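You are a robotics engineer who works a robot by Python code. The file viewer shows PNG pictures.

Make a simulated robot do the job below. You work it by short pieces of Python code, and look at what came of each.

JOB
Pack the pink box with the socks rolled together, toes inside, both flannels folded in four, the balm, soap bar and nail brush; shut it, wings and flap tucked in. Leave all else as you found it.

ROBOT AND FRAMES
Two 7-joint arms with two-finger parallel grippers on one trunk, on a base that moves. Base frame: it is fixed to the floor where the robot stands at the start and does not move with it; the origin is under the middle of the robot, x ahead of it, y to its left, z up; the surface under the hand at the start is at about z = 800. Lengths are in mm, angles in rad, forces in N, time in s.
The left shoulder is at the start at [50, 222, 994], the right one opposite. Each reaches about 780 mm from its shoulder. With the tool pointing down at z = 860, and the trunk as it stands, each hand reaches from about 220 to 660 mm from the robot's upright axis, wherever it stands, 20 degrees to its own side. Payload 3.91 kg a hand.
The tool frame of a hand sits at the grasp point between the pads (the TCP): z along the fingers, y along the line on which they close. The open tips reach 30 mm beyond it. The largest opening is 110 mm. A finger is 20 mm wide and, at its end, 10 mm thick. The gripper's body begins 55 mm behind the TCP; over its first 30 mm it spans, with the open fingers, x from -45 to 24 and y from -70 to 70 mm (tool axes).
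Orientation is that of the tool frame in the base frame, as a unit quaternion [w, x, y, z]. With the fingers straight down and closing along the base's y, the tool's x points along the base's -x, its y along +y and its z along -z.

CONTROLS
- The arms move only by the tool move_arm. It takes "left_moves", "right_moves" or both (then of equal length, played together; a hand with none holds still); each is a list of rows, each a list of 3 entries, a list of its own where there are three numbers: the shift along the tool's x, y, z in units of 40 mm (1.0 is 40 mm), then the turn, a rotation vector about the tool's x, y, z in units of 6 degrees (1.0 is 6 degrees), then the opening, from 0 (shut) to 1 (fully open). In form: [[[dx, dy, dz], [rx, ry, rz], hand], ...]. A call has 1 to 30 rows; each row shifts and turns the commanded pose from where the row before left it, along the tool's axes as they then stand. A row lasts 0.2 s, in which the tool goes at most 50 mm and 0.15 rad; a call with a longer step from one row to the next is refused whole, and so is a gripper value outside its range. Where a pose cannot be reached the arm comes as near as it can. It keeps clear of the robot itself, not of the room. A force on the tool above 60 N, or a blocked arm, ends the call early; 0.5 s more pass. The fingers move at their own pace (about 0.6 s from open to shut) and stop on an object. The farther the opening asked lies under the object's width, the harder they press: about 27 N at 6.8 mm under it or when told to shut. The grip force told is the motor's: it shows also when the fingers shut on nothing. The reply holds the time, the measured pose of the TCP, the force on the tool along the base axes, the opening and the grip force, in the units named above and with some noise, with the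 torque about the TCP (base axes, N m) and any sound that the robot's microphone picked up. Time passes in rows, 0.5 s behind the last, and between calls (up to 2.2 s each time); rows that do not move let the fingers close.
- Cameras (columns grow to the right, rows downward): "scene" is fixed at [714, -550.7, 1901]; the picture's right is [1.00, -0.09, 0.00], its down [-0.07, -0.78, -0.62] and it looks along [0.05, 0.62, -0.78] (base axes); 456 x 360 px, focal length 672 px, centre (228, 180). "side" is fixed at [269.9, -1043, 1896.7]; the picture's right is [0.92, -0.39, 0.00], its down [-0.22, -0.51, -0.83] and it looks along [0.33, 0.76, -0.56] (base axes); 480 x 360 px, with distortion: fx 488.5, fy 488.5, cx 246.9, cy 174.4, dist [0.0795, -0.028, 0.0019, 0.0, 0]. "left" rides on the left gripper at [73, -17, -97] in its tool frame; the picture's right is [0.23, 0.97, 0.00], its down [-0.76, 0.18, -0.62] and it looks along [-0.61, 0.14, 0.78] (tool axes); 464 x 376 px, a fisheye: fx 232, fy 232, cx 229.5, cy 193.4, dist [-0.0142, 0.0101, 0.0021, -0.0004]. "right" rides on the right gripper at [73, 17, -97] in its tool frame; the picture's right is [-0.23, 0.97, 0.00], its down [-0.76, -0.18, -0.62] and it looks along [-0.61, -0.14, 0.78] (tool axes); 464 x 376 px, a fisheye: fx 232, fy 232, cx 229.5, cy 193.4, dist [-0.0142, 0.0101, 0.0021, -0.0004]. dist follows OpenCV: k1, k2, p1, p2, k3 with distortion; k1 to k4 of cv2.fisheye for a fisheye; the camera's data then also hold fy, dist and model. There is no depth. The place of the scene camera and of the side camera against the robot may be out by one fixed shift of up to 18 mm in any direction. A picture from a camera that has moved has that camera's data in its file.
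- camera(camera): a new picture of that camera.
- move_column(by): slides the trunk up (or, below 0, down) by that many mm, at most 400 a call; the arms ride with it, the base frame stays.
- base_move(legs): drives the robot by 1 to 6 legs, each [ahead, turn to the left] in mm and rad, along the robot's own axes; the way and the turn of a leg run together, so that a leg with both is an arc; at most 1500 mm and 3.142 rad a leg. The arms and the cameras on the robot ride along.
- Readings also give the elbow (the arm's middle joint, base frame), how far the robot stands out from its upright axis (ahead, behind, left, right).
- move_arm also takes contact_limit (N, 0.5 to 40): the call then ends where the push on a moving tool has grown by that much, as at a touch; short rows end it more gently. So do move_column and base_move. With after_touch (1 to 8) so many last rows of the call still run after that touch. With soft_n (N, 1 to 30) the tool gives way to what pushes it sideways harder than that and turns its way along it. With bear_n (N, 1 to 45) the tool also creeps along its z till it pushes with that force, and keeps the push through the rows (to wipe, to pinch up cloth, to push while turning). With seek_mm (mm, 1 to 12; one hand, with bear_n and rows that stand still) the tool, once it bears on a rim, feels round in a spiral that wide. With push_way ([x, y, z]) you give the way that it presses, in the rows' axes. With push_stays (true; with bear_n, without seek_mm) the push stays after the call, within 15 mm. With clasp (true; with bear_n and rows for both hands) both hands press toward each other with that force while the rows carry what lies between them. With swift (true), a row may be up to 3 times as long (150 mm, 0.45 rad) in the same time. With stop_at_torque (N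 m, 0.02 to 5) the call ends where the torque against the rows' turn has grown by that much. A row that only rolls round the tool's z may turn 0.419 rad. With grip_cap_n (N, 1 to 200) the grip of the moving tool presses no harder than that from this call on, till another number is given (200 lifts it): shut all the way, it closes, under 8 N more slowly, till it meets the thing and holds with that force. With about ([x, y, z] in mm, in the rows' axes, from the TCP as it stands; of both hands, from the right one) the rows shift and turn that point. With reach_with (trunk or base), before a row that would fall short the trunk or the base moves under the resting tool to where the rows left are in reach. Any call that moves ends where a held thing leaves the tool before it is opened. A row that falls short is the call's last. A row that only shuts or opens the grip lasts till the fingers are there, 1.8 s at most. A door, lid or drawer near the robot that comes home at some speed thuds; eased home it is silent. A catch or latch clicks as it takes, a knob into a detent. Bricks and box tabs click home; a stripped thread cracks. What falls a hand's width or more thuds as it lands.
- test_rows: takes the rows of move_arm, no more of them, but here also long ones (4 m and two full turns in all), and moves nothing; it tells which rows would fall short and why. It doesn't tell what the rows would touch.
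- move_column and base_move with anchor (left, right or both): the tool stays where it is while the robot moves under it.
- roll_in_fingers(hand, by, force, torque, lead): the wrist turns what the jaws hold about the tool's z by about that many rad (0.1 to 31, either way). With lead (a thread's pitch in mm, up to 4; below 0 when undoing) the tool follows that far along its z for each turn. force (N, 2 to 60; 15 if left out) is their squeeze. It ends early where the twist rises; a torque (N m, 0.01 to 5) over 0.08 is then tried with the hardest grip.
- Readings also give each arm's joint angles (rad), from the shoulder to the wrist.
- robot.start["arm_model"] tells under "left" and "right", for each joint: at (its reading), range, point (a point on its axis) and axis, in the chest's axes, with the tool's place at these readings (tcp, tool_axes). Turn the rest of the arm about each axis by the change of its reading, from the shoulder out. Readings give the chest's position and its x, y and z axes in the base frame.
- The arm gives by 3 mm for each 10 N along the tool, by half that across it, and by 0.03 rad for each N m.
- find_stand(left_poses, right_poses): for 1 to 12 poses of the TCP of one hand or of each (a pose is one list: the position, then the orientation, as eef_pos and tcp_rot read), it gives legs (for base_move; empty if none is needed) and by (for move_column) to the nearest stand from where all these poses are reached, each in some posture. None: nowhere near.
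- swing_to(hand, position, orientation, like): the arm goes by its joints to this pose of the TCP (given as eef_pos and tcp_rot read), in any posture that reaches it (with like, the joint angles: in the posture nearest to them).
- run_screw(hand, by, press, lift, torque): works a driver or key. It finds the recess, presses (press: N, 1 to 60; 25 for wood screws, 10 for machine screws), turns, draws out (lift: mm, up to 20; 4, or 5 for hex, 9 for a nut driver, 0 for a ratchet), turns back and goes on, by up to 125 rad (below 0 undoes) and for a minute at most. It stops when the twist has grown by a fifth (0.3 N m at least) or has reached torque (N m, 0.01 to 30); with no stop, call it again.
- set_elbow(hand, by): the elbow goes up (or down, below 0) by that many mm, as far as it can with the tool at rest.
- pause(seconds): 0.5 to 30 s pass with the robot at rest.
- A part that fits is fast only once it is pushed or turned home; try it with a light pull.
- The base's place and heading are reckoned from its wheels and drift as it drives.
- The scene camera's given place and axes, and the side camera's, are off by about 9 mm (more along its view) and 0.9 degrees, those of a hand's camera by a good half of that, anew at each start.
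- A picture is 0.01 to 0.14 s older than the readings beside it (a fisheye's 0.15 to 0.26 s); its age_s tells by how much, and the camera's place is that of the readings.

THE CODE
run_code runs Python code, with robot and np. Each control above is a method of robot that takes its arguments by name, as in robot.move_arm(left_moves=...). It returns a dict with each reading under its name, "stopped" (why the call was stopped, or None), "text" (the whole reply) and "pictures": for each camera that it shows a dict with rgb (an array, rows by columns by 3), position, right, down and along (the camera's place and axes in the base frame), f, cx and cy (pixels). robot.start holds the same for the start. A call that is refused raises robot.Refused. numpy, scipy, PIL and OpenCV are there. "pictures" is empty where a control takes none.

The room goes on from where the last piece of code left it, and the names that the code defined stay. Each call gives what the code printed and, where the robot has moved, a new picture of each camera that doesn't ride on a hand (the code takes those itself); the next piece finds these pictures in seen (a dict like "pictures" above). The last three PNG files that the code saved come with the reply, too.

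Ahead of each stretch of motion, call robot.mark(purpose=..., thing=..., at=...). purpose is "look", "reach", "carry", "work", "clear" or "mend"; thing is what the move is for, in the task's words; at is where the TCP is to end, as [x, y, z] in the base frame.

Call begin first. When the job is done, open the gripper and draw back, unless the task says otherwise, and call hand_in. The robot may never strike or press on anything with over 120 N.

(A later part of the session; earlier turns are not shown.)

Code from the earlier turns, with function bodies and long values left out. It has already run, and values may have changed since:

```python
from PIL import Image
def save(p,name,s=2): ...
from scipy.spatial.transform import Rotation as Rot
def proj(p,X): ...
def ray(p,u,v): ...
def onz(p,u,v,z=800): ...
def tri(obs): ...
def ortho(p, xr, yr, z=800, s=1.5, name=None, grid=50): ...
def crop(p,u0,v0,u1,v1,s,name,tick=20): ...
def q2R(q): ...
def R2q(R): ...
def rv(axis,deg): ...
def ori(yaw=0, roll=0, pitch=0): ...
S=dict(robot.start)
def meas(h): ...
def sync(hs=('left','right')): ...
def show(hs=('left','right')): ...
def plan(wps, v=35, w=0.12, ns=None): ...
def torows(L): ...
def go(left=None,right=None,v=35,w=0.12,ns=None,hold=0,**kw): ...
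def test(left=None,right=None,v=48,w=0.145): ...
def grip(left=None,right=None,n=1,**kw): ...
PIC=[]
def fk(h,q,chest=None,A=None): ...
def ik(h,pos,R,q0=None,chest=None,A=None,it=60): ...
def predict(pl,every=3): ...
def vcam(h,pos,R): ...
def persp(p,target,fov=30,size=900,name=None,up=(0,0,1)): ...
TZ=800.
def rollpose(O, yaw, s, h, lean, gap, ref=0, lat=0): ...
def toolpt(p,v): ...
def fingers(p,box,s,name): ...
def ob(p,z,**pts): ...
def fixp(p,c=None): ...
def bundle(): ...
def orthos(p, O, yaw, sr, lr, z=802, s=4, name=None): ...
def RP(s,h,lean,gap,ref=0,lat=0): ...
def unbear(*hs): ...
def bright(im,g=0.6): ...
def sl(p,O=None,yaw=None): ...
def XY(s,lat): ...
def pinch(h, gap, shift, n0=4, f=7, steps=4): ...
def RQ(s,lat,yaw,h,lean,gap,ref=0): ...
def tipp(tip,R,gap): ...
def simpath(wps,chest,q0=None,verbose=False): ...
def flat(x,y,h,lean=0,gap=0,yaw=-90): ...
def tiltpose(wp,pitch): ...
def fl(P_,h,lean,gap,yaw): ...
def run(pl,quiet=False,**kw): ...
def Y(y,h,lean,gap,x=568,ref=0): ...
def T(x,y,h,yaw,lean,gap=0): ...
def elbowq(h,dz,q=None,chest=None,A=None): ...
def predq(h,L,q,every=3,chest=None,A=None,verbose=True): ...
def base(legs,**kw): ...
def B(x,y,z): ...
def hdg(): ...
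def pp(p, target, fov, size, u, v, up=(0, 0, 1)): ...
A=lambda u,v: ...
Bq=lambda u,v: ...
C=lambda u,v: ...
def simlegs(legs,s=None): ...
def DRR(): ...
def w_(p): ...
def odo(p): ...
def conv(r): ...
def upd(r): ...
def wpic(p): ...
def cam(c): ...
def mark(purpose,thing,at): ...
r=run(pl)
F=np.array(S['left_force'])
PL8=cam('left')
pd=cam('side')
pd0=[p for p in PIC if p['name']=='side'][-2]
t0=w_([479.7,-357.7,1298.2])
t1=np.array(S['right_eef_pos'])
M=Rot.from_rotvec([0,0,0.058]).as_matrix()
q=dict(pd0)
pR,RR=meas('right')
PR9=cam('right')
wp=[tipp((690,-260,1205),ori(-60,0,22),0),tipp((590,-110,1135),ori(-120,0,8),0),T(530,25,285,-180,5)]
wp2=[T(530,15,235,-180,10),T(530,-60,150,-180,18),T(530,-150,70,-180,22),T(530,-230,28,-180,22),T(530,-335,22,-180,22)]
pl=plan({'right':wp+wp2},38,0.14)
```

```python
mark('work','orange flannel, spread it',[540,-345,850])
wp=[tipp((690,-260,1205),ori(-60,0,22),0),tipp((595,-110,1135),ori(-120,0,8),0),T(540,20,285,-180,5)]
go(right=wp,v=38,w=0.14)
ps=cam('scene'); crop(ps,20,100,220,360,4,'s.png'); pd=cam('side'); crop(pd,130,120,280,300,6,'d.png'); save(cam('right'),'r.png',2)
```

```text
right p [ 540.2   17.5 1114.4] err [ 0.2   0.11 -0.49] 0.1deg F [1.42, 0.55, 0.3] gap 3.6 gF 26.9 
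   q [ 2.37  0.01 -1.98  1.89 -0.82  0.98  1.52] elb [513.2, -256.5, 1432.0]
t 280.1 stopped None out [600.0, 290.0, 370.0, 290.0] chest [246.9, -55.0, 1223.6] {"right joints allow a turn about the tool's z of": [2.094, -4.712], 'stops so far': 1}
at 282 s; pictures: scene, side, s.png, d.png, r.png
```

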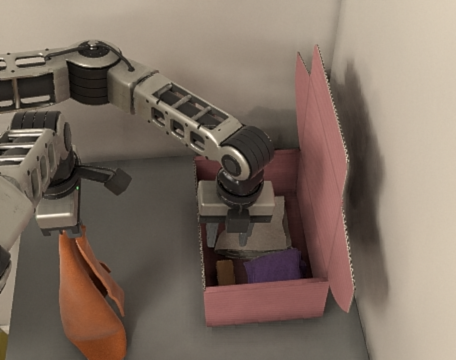

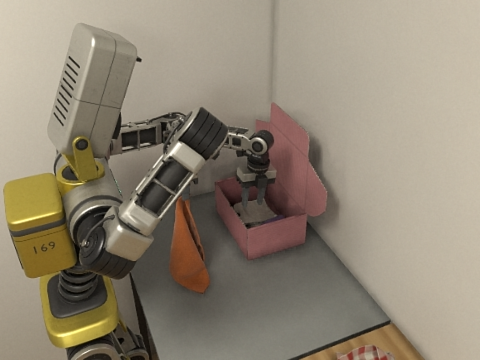

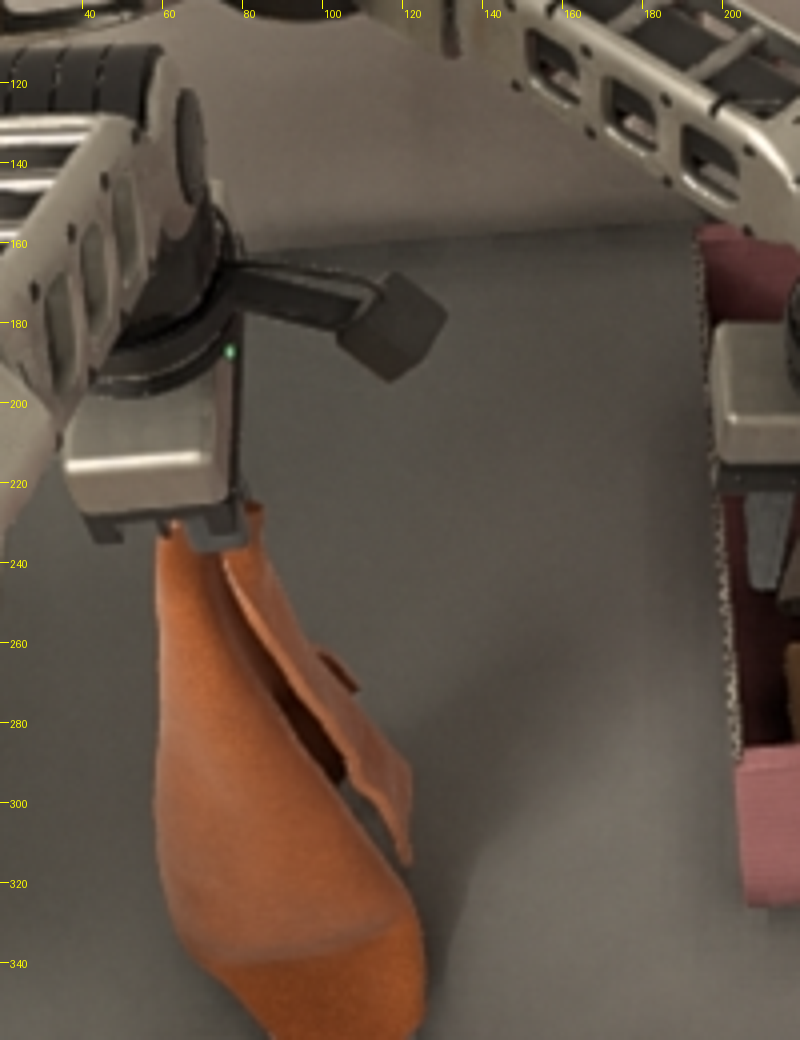

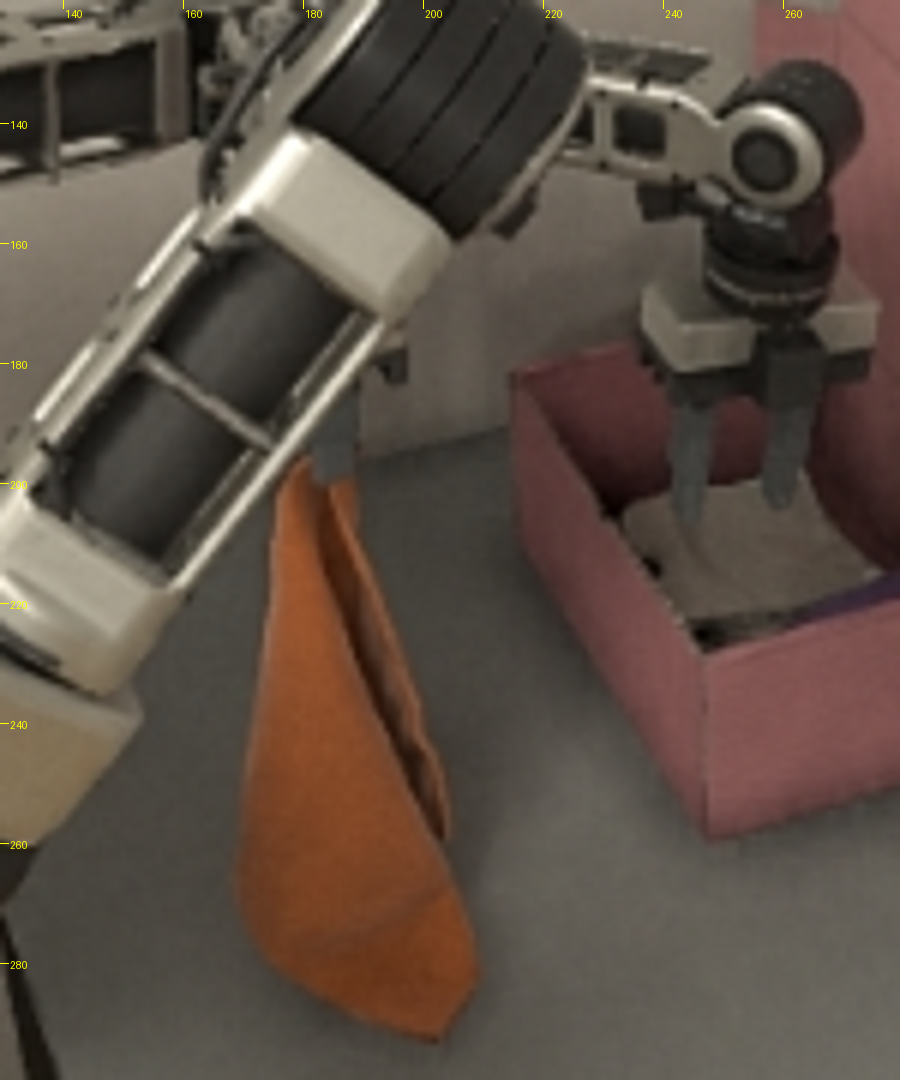

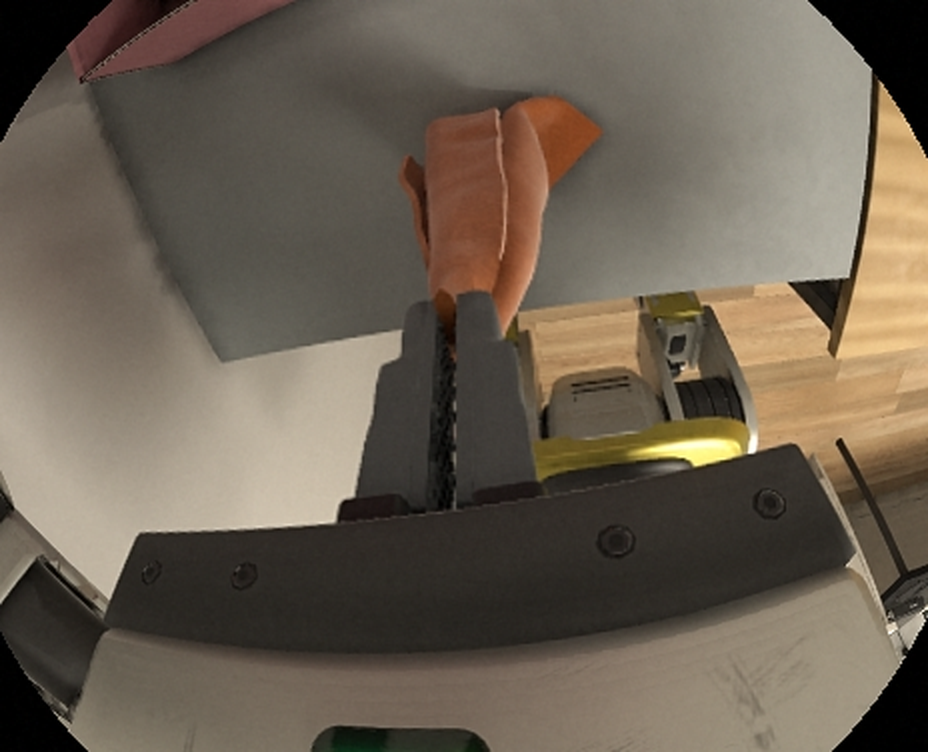

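```python
def P(x,y,h,yaw,pitch,gap=0,roll=0): return tipp((x,y,TZ+h),ori(yaw,roll,pitch),gap)
wp=[P(565,5,288,-132,-2),P(585,-45,250,-92,-8),P(590,-130,160,-90,-14),P(590,-215,75,-90,-18),P(590,-290,30,-90,-18),P(590,-372,23,-90,-18)]
pl=plan({'right':wp},30,0.14); predict(pl,3)
run(pl)
PRa=cam('right'); save(PRa,'r.png',2); pd=cam('side'); crop(pd,130,200,330,360,5,'d.png')
ortho(pd,(380,800),(-420,60),z=808,s=2,name='o.png')
```

```text
right 0 q [ 2.37  0.01 -1.98  1.89 -0.82  0.98  1.52] e 0.000 elb [ 513. -257. 1431.] wr [ 540.    1. 1304.]
right 3 q [ 2.29  0.03 -1.92  1.85 -0.91  1.09  1.13] e 0.001 elb [ 529. -264. 1414.] wr [ 551.    3. 1307.]
right 6 q [ 2.22  0.07 -1.88  1.83 -0.99  1.18  0.74] e 0.001 elb [ 541. -274. 1400.] wr [ 560.   -1. 1308.]
right 9 q [ 2.13  0.21 -1.88  1.92 -1.12  1.15  0.32] e 0.000 elb [ 555. -315. 1374.] wr [ 574.  -39. 1291.]
right 12 q [ 2.02  0.39 -1.93  2.05 -1.26  1.07 -0.  ] e 0.000 elb [ 558. -369. 1341.] wr [ 586.  -96. 1253.]
right 15 q [ 1.91  0.64 -2.11  2.17 -1.49  0.91 -0.12] e 0.000 elb [ 542. -436. 1296.] wr [ 590. -176. 1180.]
right 18 q [ 1.79  0.85 -2.26  2.16 -1.65  0.78 -0.31] e 0.000 elb [ 510. -486. 1256.] wr [ 590. -249. 1112.]
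right 21 q [ 1.69  1.02 -2.36  2.05 -1.65  0.66 -0.62] e 0.000 elb [ 472. -520. 1229.] wr [ 590. -324. 1053.]
right 24 q [ 1.68  1.21 -2.4   1.91 -1.46  0.68 -1.04] e 0.000 elb [ 422. -549. 1221.] wr [ 590. -409. 1033.]
right 25 q [ 1.68  1.28 -2.4   1.85 -1.39  0.72 -1.19] e 0.000 elb [ 404. -556. 1220.] wr [ 590. -440. 1032.]
right p [ 590.1 -381.6  851.8] err [ 0.1  -0.33  0.27] 0.1deg F [-0.19, 0.31, 0.7] gap 3.6 gF 26.8 
   q [ 1.44  1.33 -2.09  1.85 -1.46  0.8  -1.18] elb [390.0, -560.2, 1202.0]
t 287.6 stopped None out [600.0, 290.0, 370.0, 570.0] chest [246.8, -55.0, 1223.9] {"right joints allow a turn about the tool's z of": [4.189, -1.745], 'stops so far': 1}
at 288 s; pictures: scene, side, r.png, d.png, o.png
```

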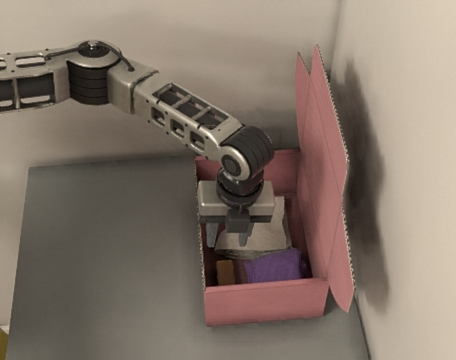

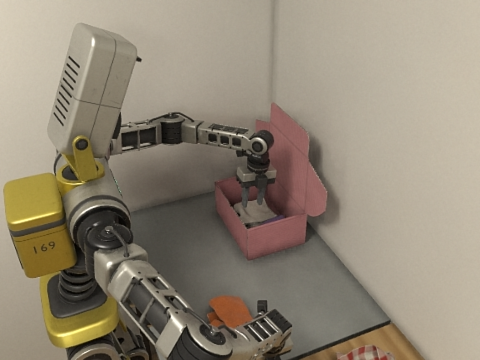

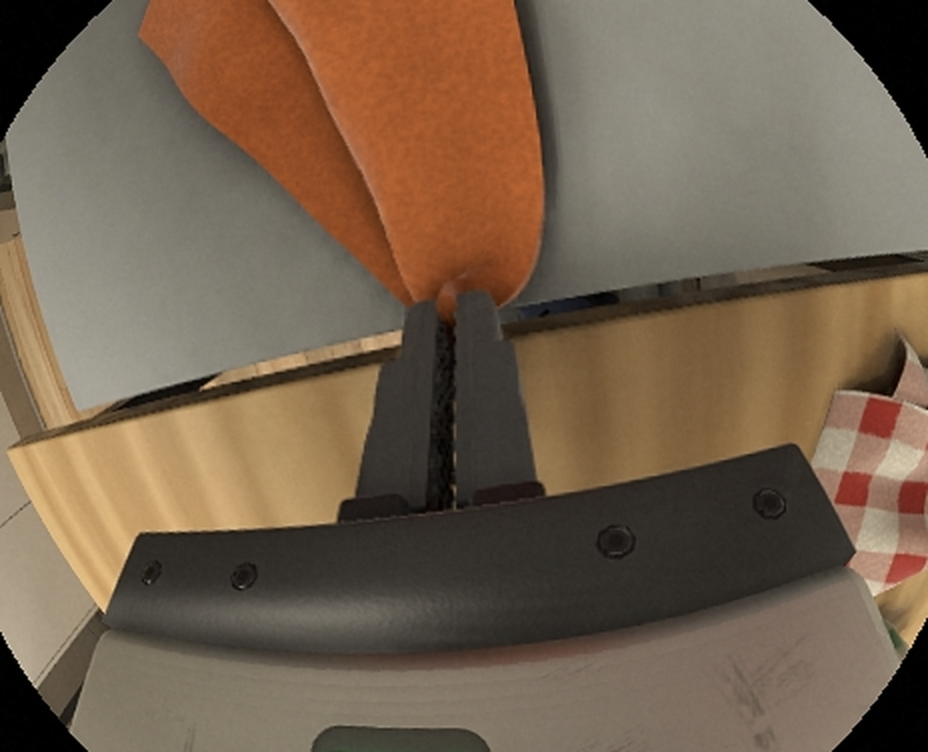

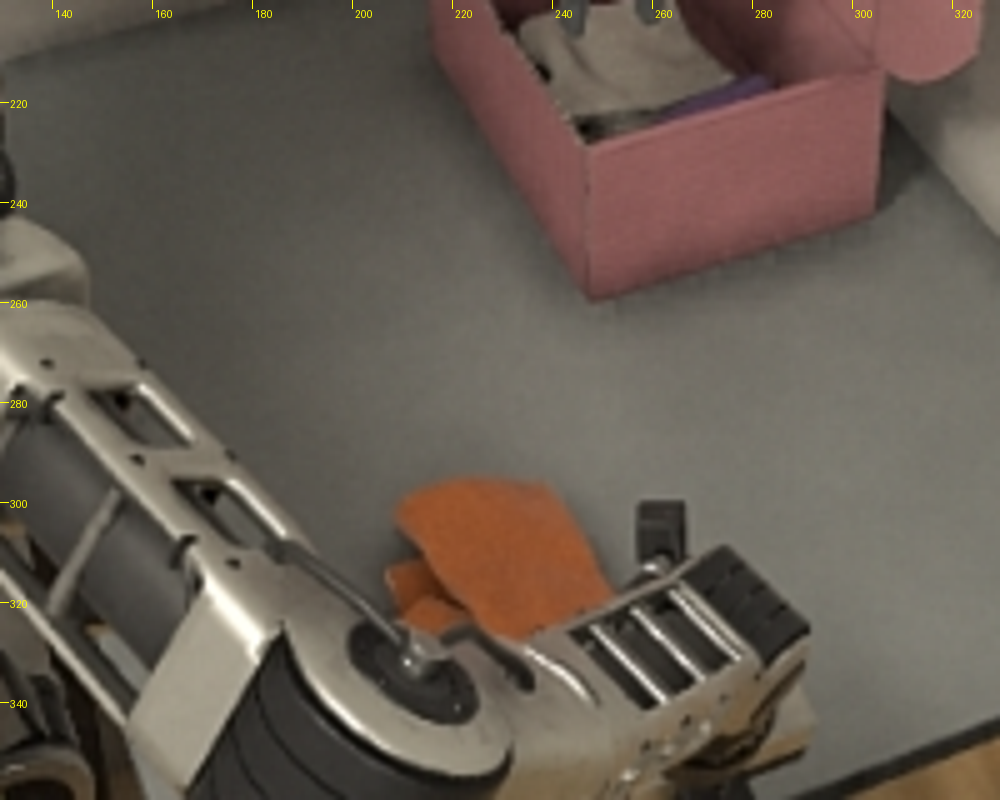

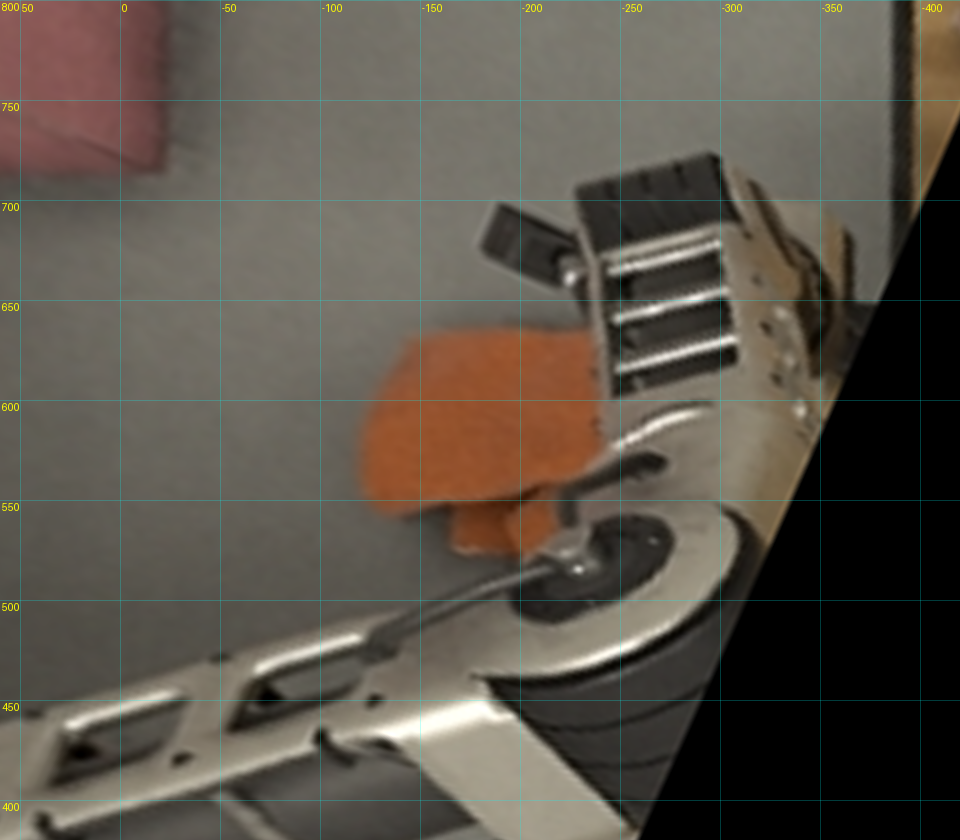

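```python
mark('reach','orange flannel, next corner',[570,-160,840])
wp=[P(680,10,165,-90,0,40),P(580,-125,95,-90,0,40)]
pl=plan({'left':wp},38,0.14); predict(pl,3); run(pl)
PLa=cam('left'); save(PLa,'l.png',3)
a=ortho(PLa,(460,700),(-320,-60),z=812,s=3,grid=20); b=ortho(PRa,(460,700),(-400,-140),z=812,s=3,grid=20)
im=Image.new('RGB',(a.width*2,a.height)); im.paste(a,(0,0)); im.paste(b,(a.width,0)); im.save('o.png')
```

```text
left 0 q [ 1.4   0.33 -1.41  1.16  1.48 -1.7  -0.76] e 0.000 elb [ 577.  249. 1177.] wr [ 791.   55. 1183.]
left 3 q [ 1.35  0.41 -1.43  1.7   1.38 -1.65 -0.31] e 0.000 elb [ 567.  273. 1166.] wr [ 674.    5. 1185.]
left 6 q [ 1.29  0.23 -1.5   1.78  1.3  -1.63 -0.05] e 0.000 elb [ 576.  221. 1143.] wr [ 610.  -66. 1155.]
left 8 q [ 1.21  0.04 -1.58  1.66  1.21 -1.58  0.04] e 0.000 elb [ 573.  164. 1119.] wr [ 580. -125. 1115.]
left p [ 580.3 -125.3  924.4] err [ 0.3 -0.3 -0.6] 0.3deg F [-0.89, 0.23, 0.3] gap 40.8 gF 0.1 
   q [ 1.21  0.04 -1.58  1.66  1.21 -1.59  0.04] elb [572.6, 162.6, 1117.0]
t 289.8 stopped None out [400.0, 290.0, 290.0, 570.0] chest [246.8, -54.7, 1222.8] {"left joints allow a turn about the tool's z of": [2.967, -3.142], 'stops so far': 1}
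at 290 s; pictures: scene, side, l.png, o.png
```

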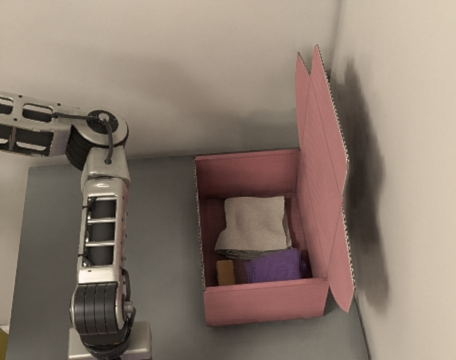

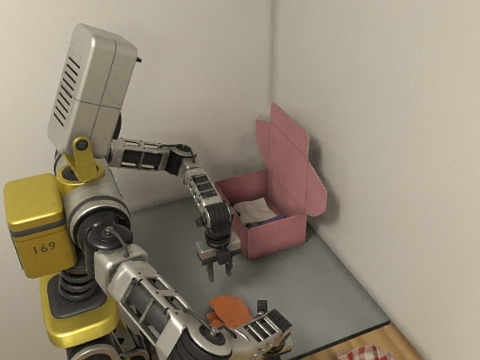

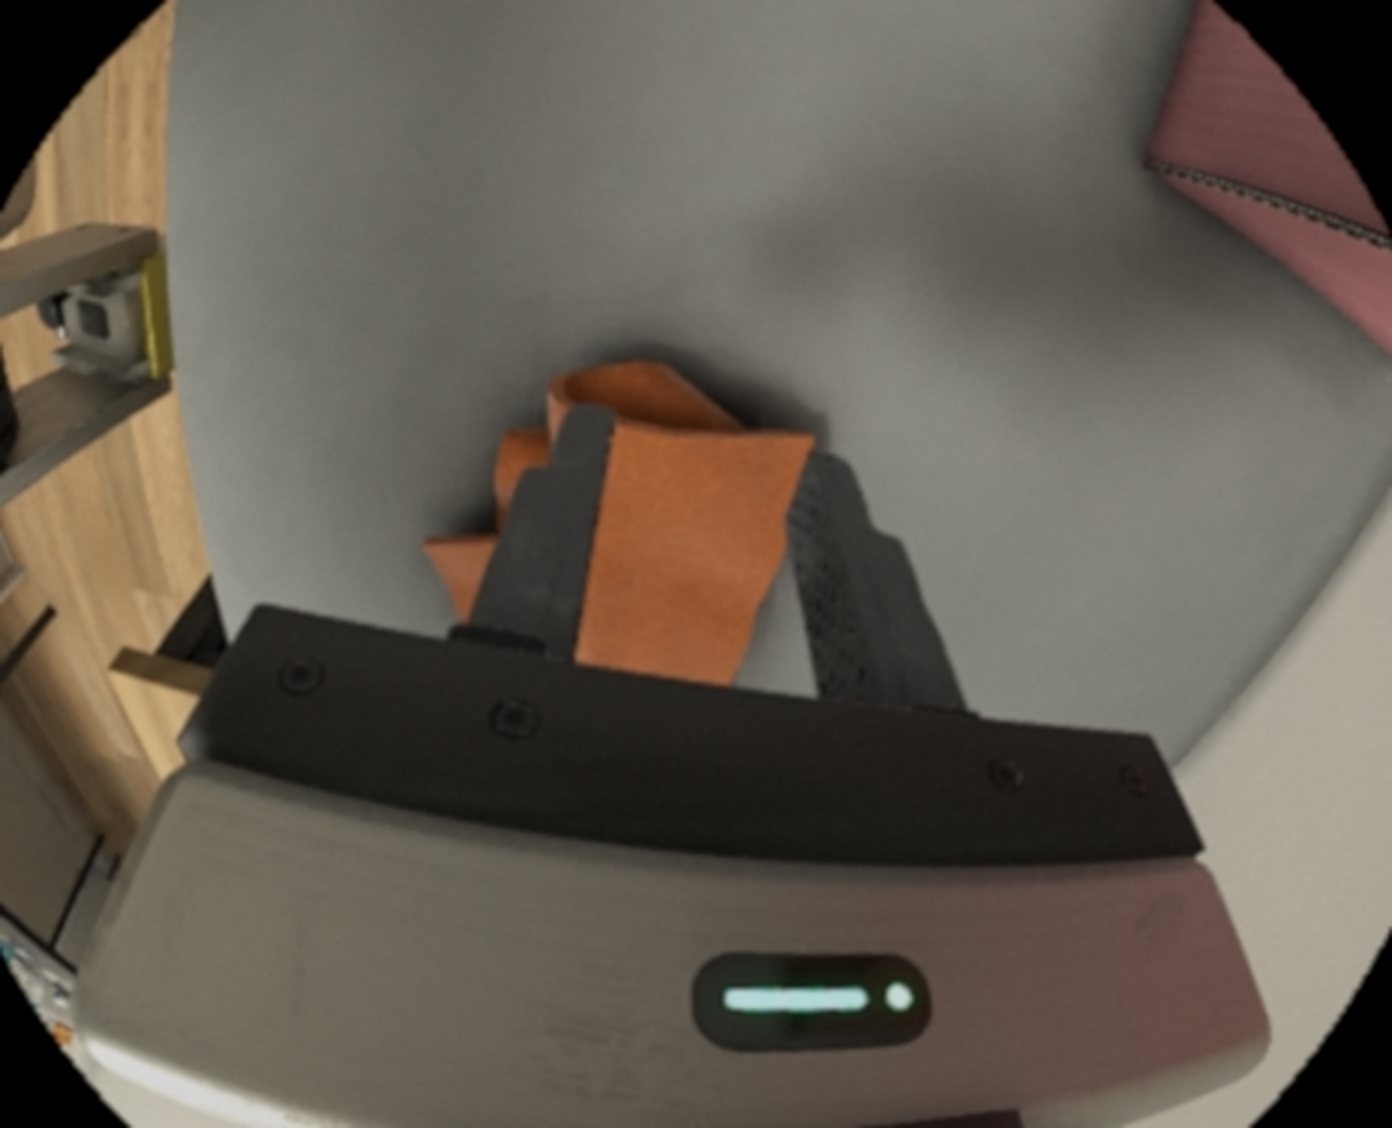

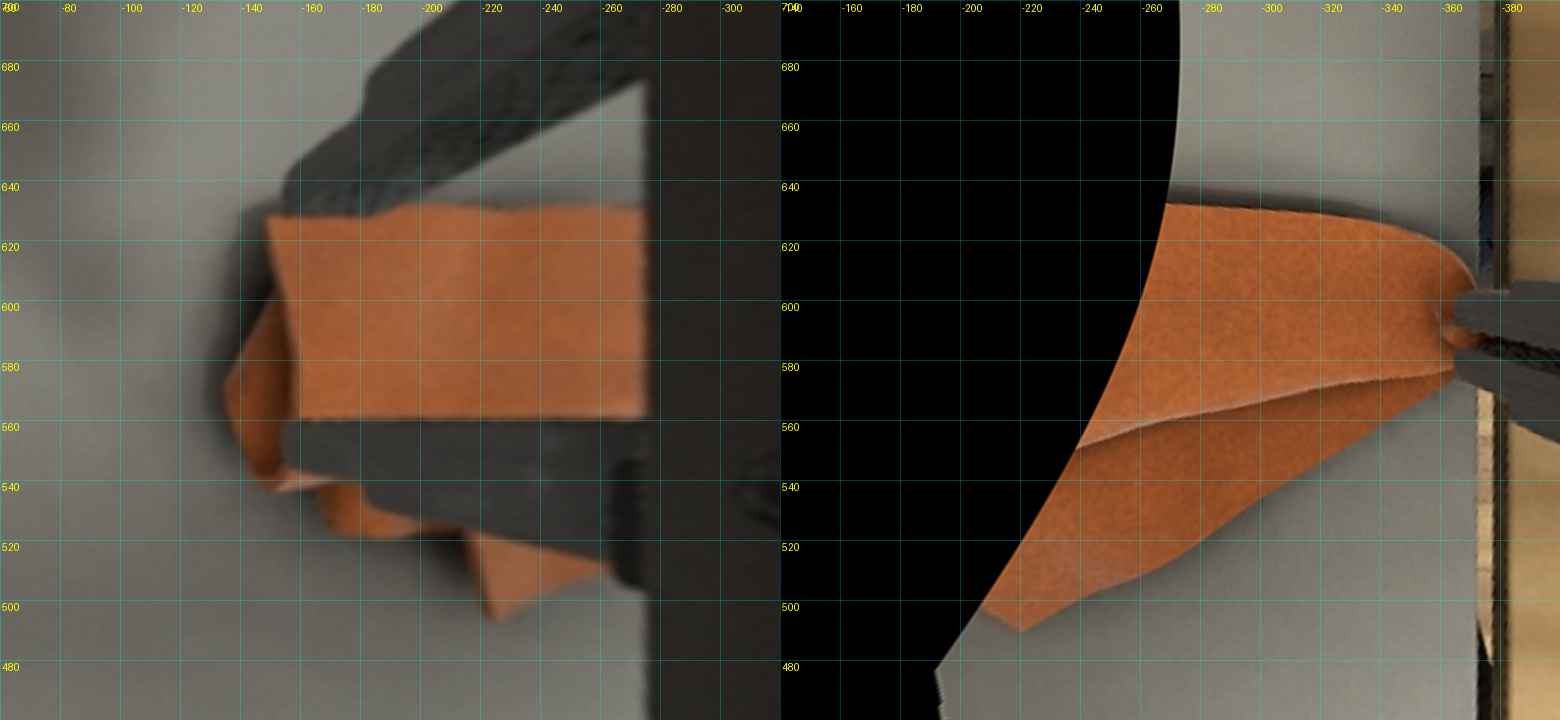

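```python
pd=cam('side')
a=crop(pd,200,285,260,335,14,None,tick=5); b=crop(PLa,175,110,285,200,8,None,tick=5)
im=Image.new('RGB',(a.width+b.width,720)); im.paste(a,(0,0)); im.paste(b,(a.width,0)); im.save('a.png')
print('D',tri([(PLa,815/3,436/3),(pd,239.3,296)]))
print('B',tri([(PLa,424/3,545/3),(PRa,138/2,36/2)]))
for z in (805,815,825): print(z,onz(pd,239.3,296,z),onz(PLa,815/3,436/3,z),onz(pd,246,307,z),onz(pd,251,318,z))
```

```text
D (array([ 630.  , -149.28,  811.93]), [1.5, 1.5])
B (array([ 493.63, -224.19,  814.8 ]), [1.3, 1.3])
805 [ 633.94 -143.13  805.  ] [ 630.57 -152.08  805.  ] [ 635.6  -187.95  805.  ] [ 632.9  -228.69  805.  ]
815 [ 630.58 -151.48  815.  ] [ 627.45 -147.7   815.  ] [ 632.22 -195.9   815.  ] [ 629.55 -236.26  815.  ]
825 [ 627.21 -159.83  825.  ] [ 624.33 -143.33  825.  ] [ 628.84 -203.84  825.  ] [ 626.19 -243.83  825.  ]
at 290 s; pictures: a.png
```

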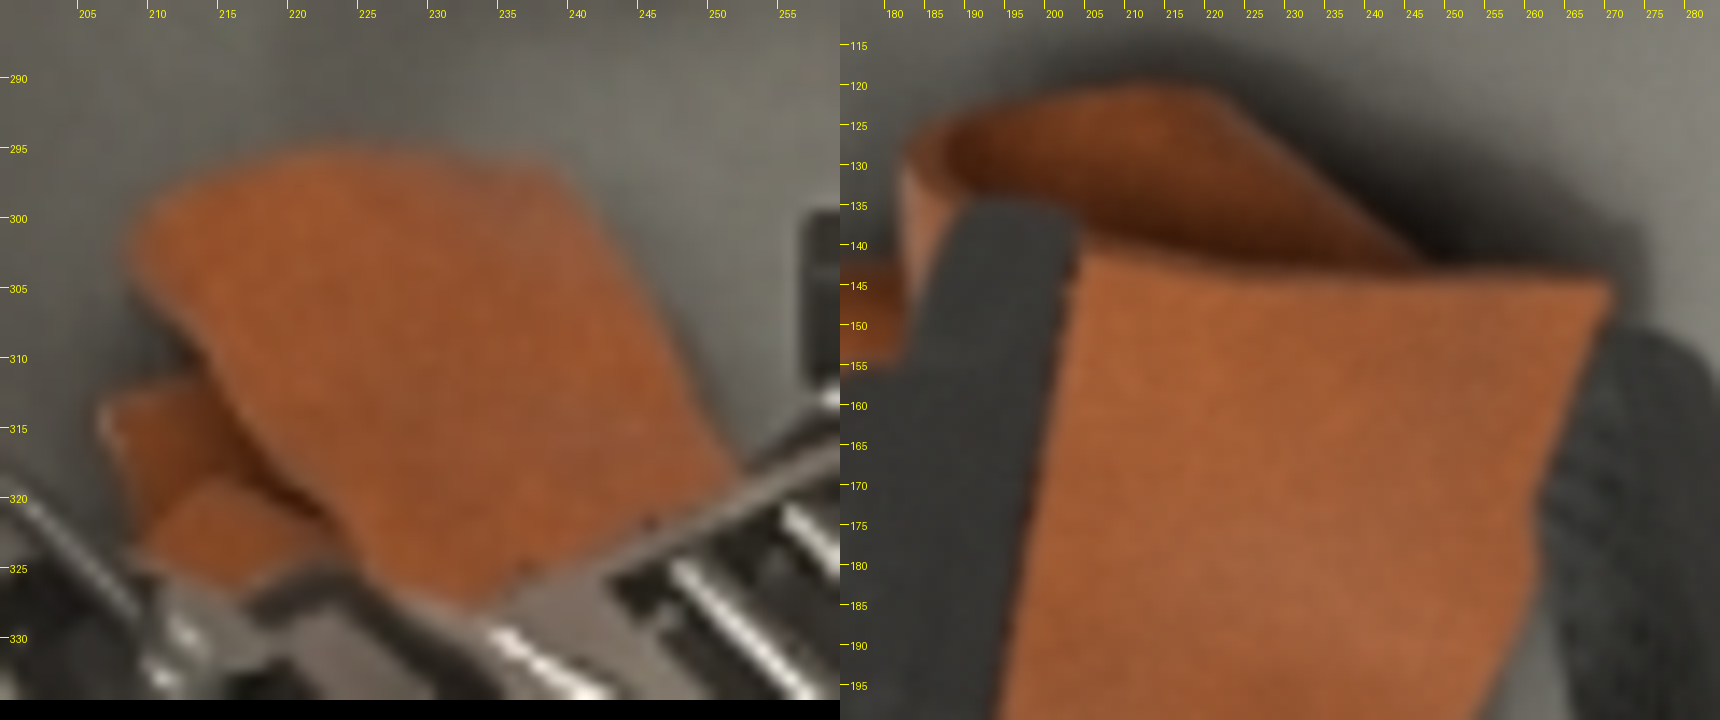

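```python
for pit in (0,6,10):
    wp=[P(520,-200,75,-62,pit,40),P(505,-225,60,-60,pit,40),P(515,-236,3,-59,pit,40,roll=3)]
    pl=plan({'left':wp},30,0.14); print(pit); predq('left',pl['left'],np.array(S['left_joint angles']),verbose=False)
r=test(left=[P(520,-200,75,-62,0,40),P(505,-225,60,-60,0,40),P(515,-236,3,-59,0,40,roll=3)])
```

```text
0
  worst 0.000 elb min [ 515.   43. 1068.] max [ 573.  164. 1118.] qmin [ 0.97 -0.38 -1.74  1.22  0.98 -1.62  0.04] qmax [ 1.21  0.04 -1.58  1.66  1.21 -1.48  0.69]
6
  worst 0.000 elb min [ 520.   63. 1059.] max [ 573.  164. 1118.] qmin [ 0.95 -0.31 -1.75  1.35  0.89 -1.59  0.04] qmax [ 1.21  0.04 -1.58  1.68  1.21 -1.43  0.73]
10
  worst 0.000 elb min [ 521.   75. 1053.] max [ 573.  164. 1118.] qmin [ 0.94 -0.26 -1.75  1.42  0.81 -1.59  0.04] qmax [ 1.21  0.04 -1.57  1.72  1.21 -1.4   0.76]
6 rows: left hand would fall short: row 6 (row 6: the arm would meet the robot's body; short by 10.0 mm and 0.0 rad; the last pose is in reach with the trunk moved by -50.0 mm; with reach_with the robot looks for a place from which the rows are in reach)
at 290 s; pictures: scene, side
```

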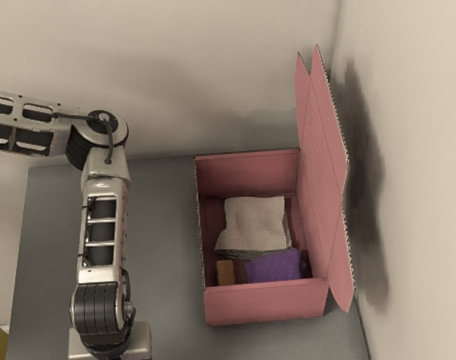

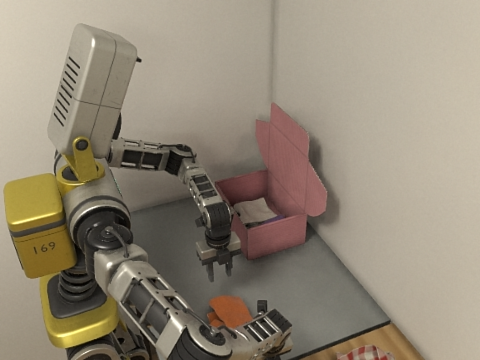

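```python
r=test(left=[P(520,-200,75,-62,8,40),P(505,-225,60,-60,8,40),P(515,-238,2,-59,8,40,roll=3),P(505,-246,1,-59,8,0,roll=3)])
if 'every' in r['text']:
    mark('reach','orange flannel, second corner',[508,-234,832])
    go(left=[P(530,-185,80,-70,5,40),P(503,-222,62,-60,8,40)],v=30,w=0.12)
    PLb=cam('left'); save(PLb,'l.png',3)
    ortho(PLb,(440,620),(-320,-120),z=810,s=4,grid=20,name='o.png')
```

```text
7 rows: every row is in reach
left p [ 501.5 -218.9  891.7] err [ 0.59 -0.52 -0.01] 0.2deg F [-1.18, 0.44, 0.5] gap 40.8 gF 0.0 
   q [ 1.03 -0.22 -1.65  1.59  0.95 -1.53  0.76] elb [538.8, 87.8, 1074.0]
t 291.3 stopped None out [400.0, 290.0, 290.0, 570.0] chest [246.9, -54.9, 1223.7] {"left joints allow a turn about the tool's z of": [3.84, -2.443], 'stops so far': 1}
at 291 s; pictures: scene, side, l.png, o.png
```

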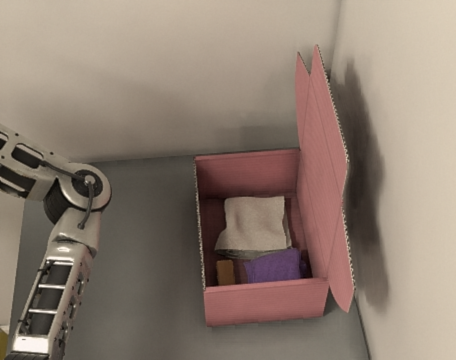

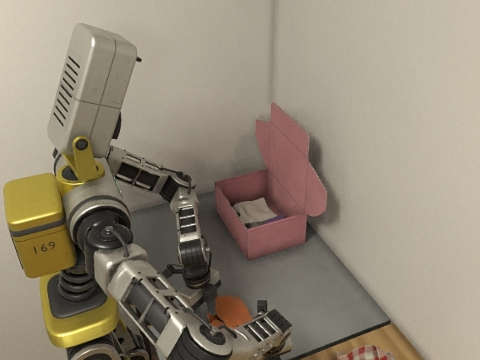

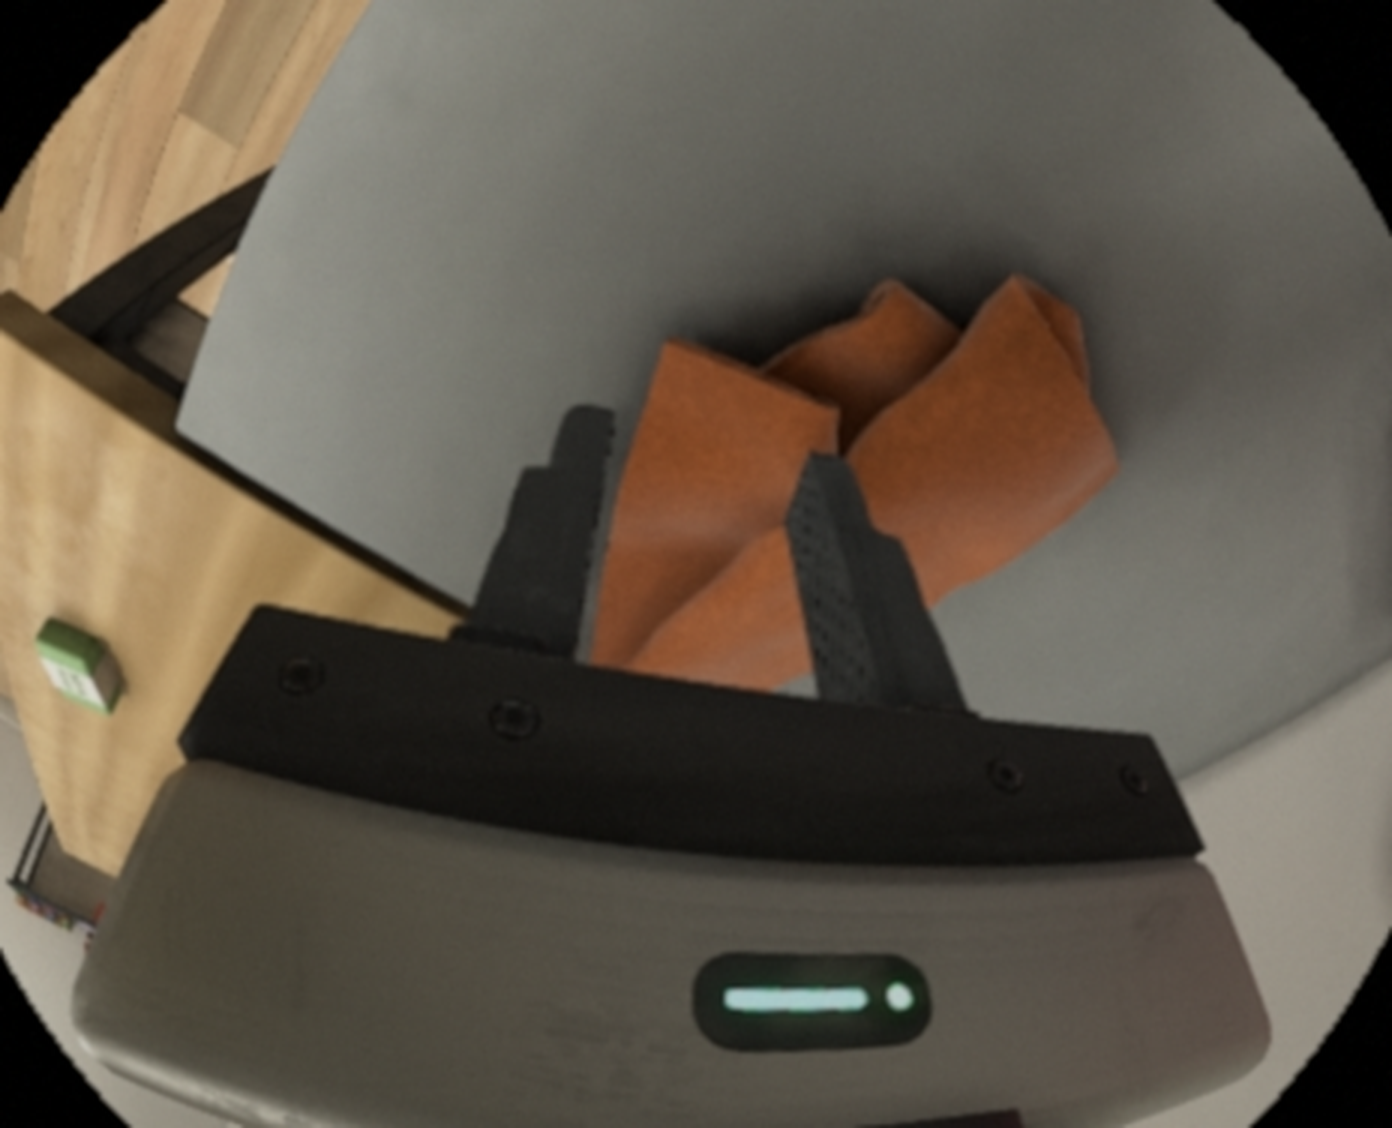

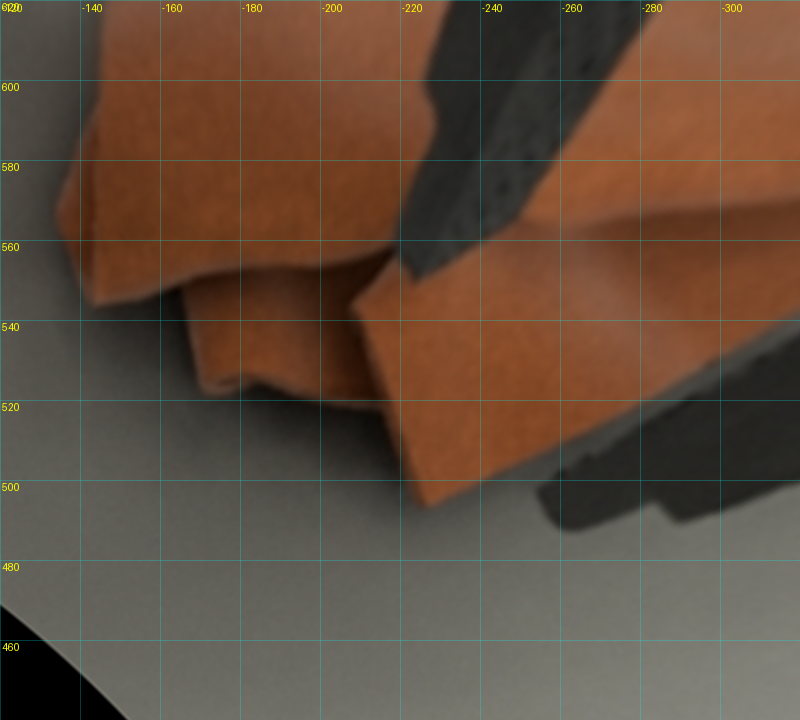

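```python
wp=[P(499,-233,35,-84,8,34,roll=9),P(499.5,-235,9,-85,8,34,roll=9)]
r=test(left=wp+[P(517,-234,2,-85,8,0,roll=9)])
if 'every' in r['text']:
    go(left=wp,v=20,w=0.12)
    save(cam('left'),'l0.png',2)
    mark('work','orange flannel, pinch the second corner',[512,-230,834])
    pinch('left',34,16)
    PLc=cam('left'); save(PLc,'l.png',3)
```

```text
5 rows: every row is in reach
left p [ 495.6 -230.9  838.5] err [1.09 0.35 0.16] 0.3deg F [-3.33, 2.02, 2.2] gap 34.8 gF 0.1 
   q [ 1.02 -0.29 -1.85  1.49  0.85 -1.37  0.41] elb [530.1, 69.1, 1072.0]
t 292.9 stopped None out [400.0, 290.0, 290.0, 570.0] chest [246.8, -54.9, 1223.7] {"left joints allow a turn about the tool's z of": [3.491, -2.269], 'stops so far': 1}
left p [ 512.2 -230.7  832.9] err [0. 0. 0.] 0.0deg F [-2.06, 1.08, 6.7] gap 2.2 gF 23.6 
   q [ 1.02 -0.28 -1.84  1.44  0.85 -1.34  0.36] elb [531.2, 72.0, 1072.0]
t 295.3 stopped None out [400.0, 290.0, 290.0, 570.0] chest [246.6, -54.7, 1223.8] {'left_mean force': [-2.18, 0.77, 3.58], 'right_mean force': [-0.42, 0.07, 0.17], "left joints allow a turn about the tool's z of": [3.491, -2.443], 'stops so far': 1}
at 295 s; pictures: scene, side, l0.png, l.png
```

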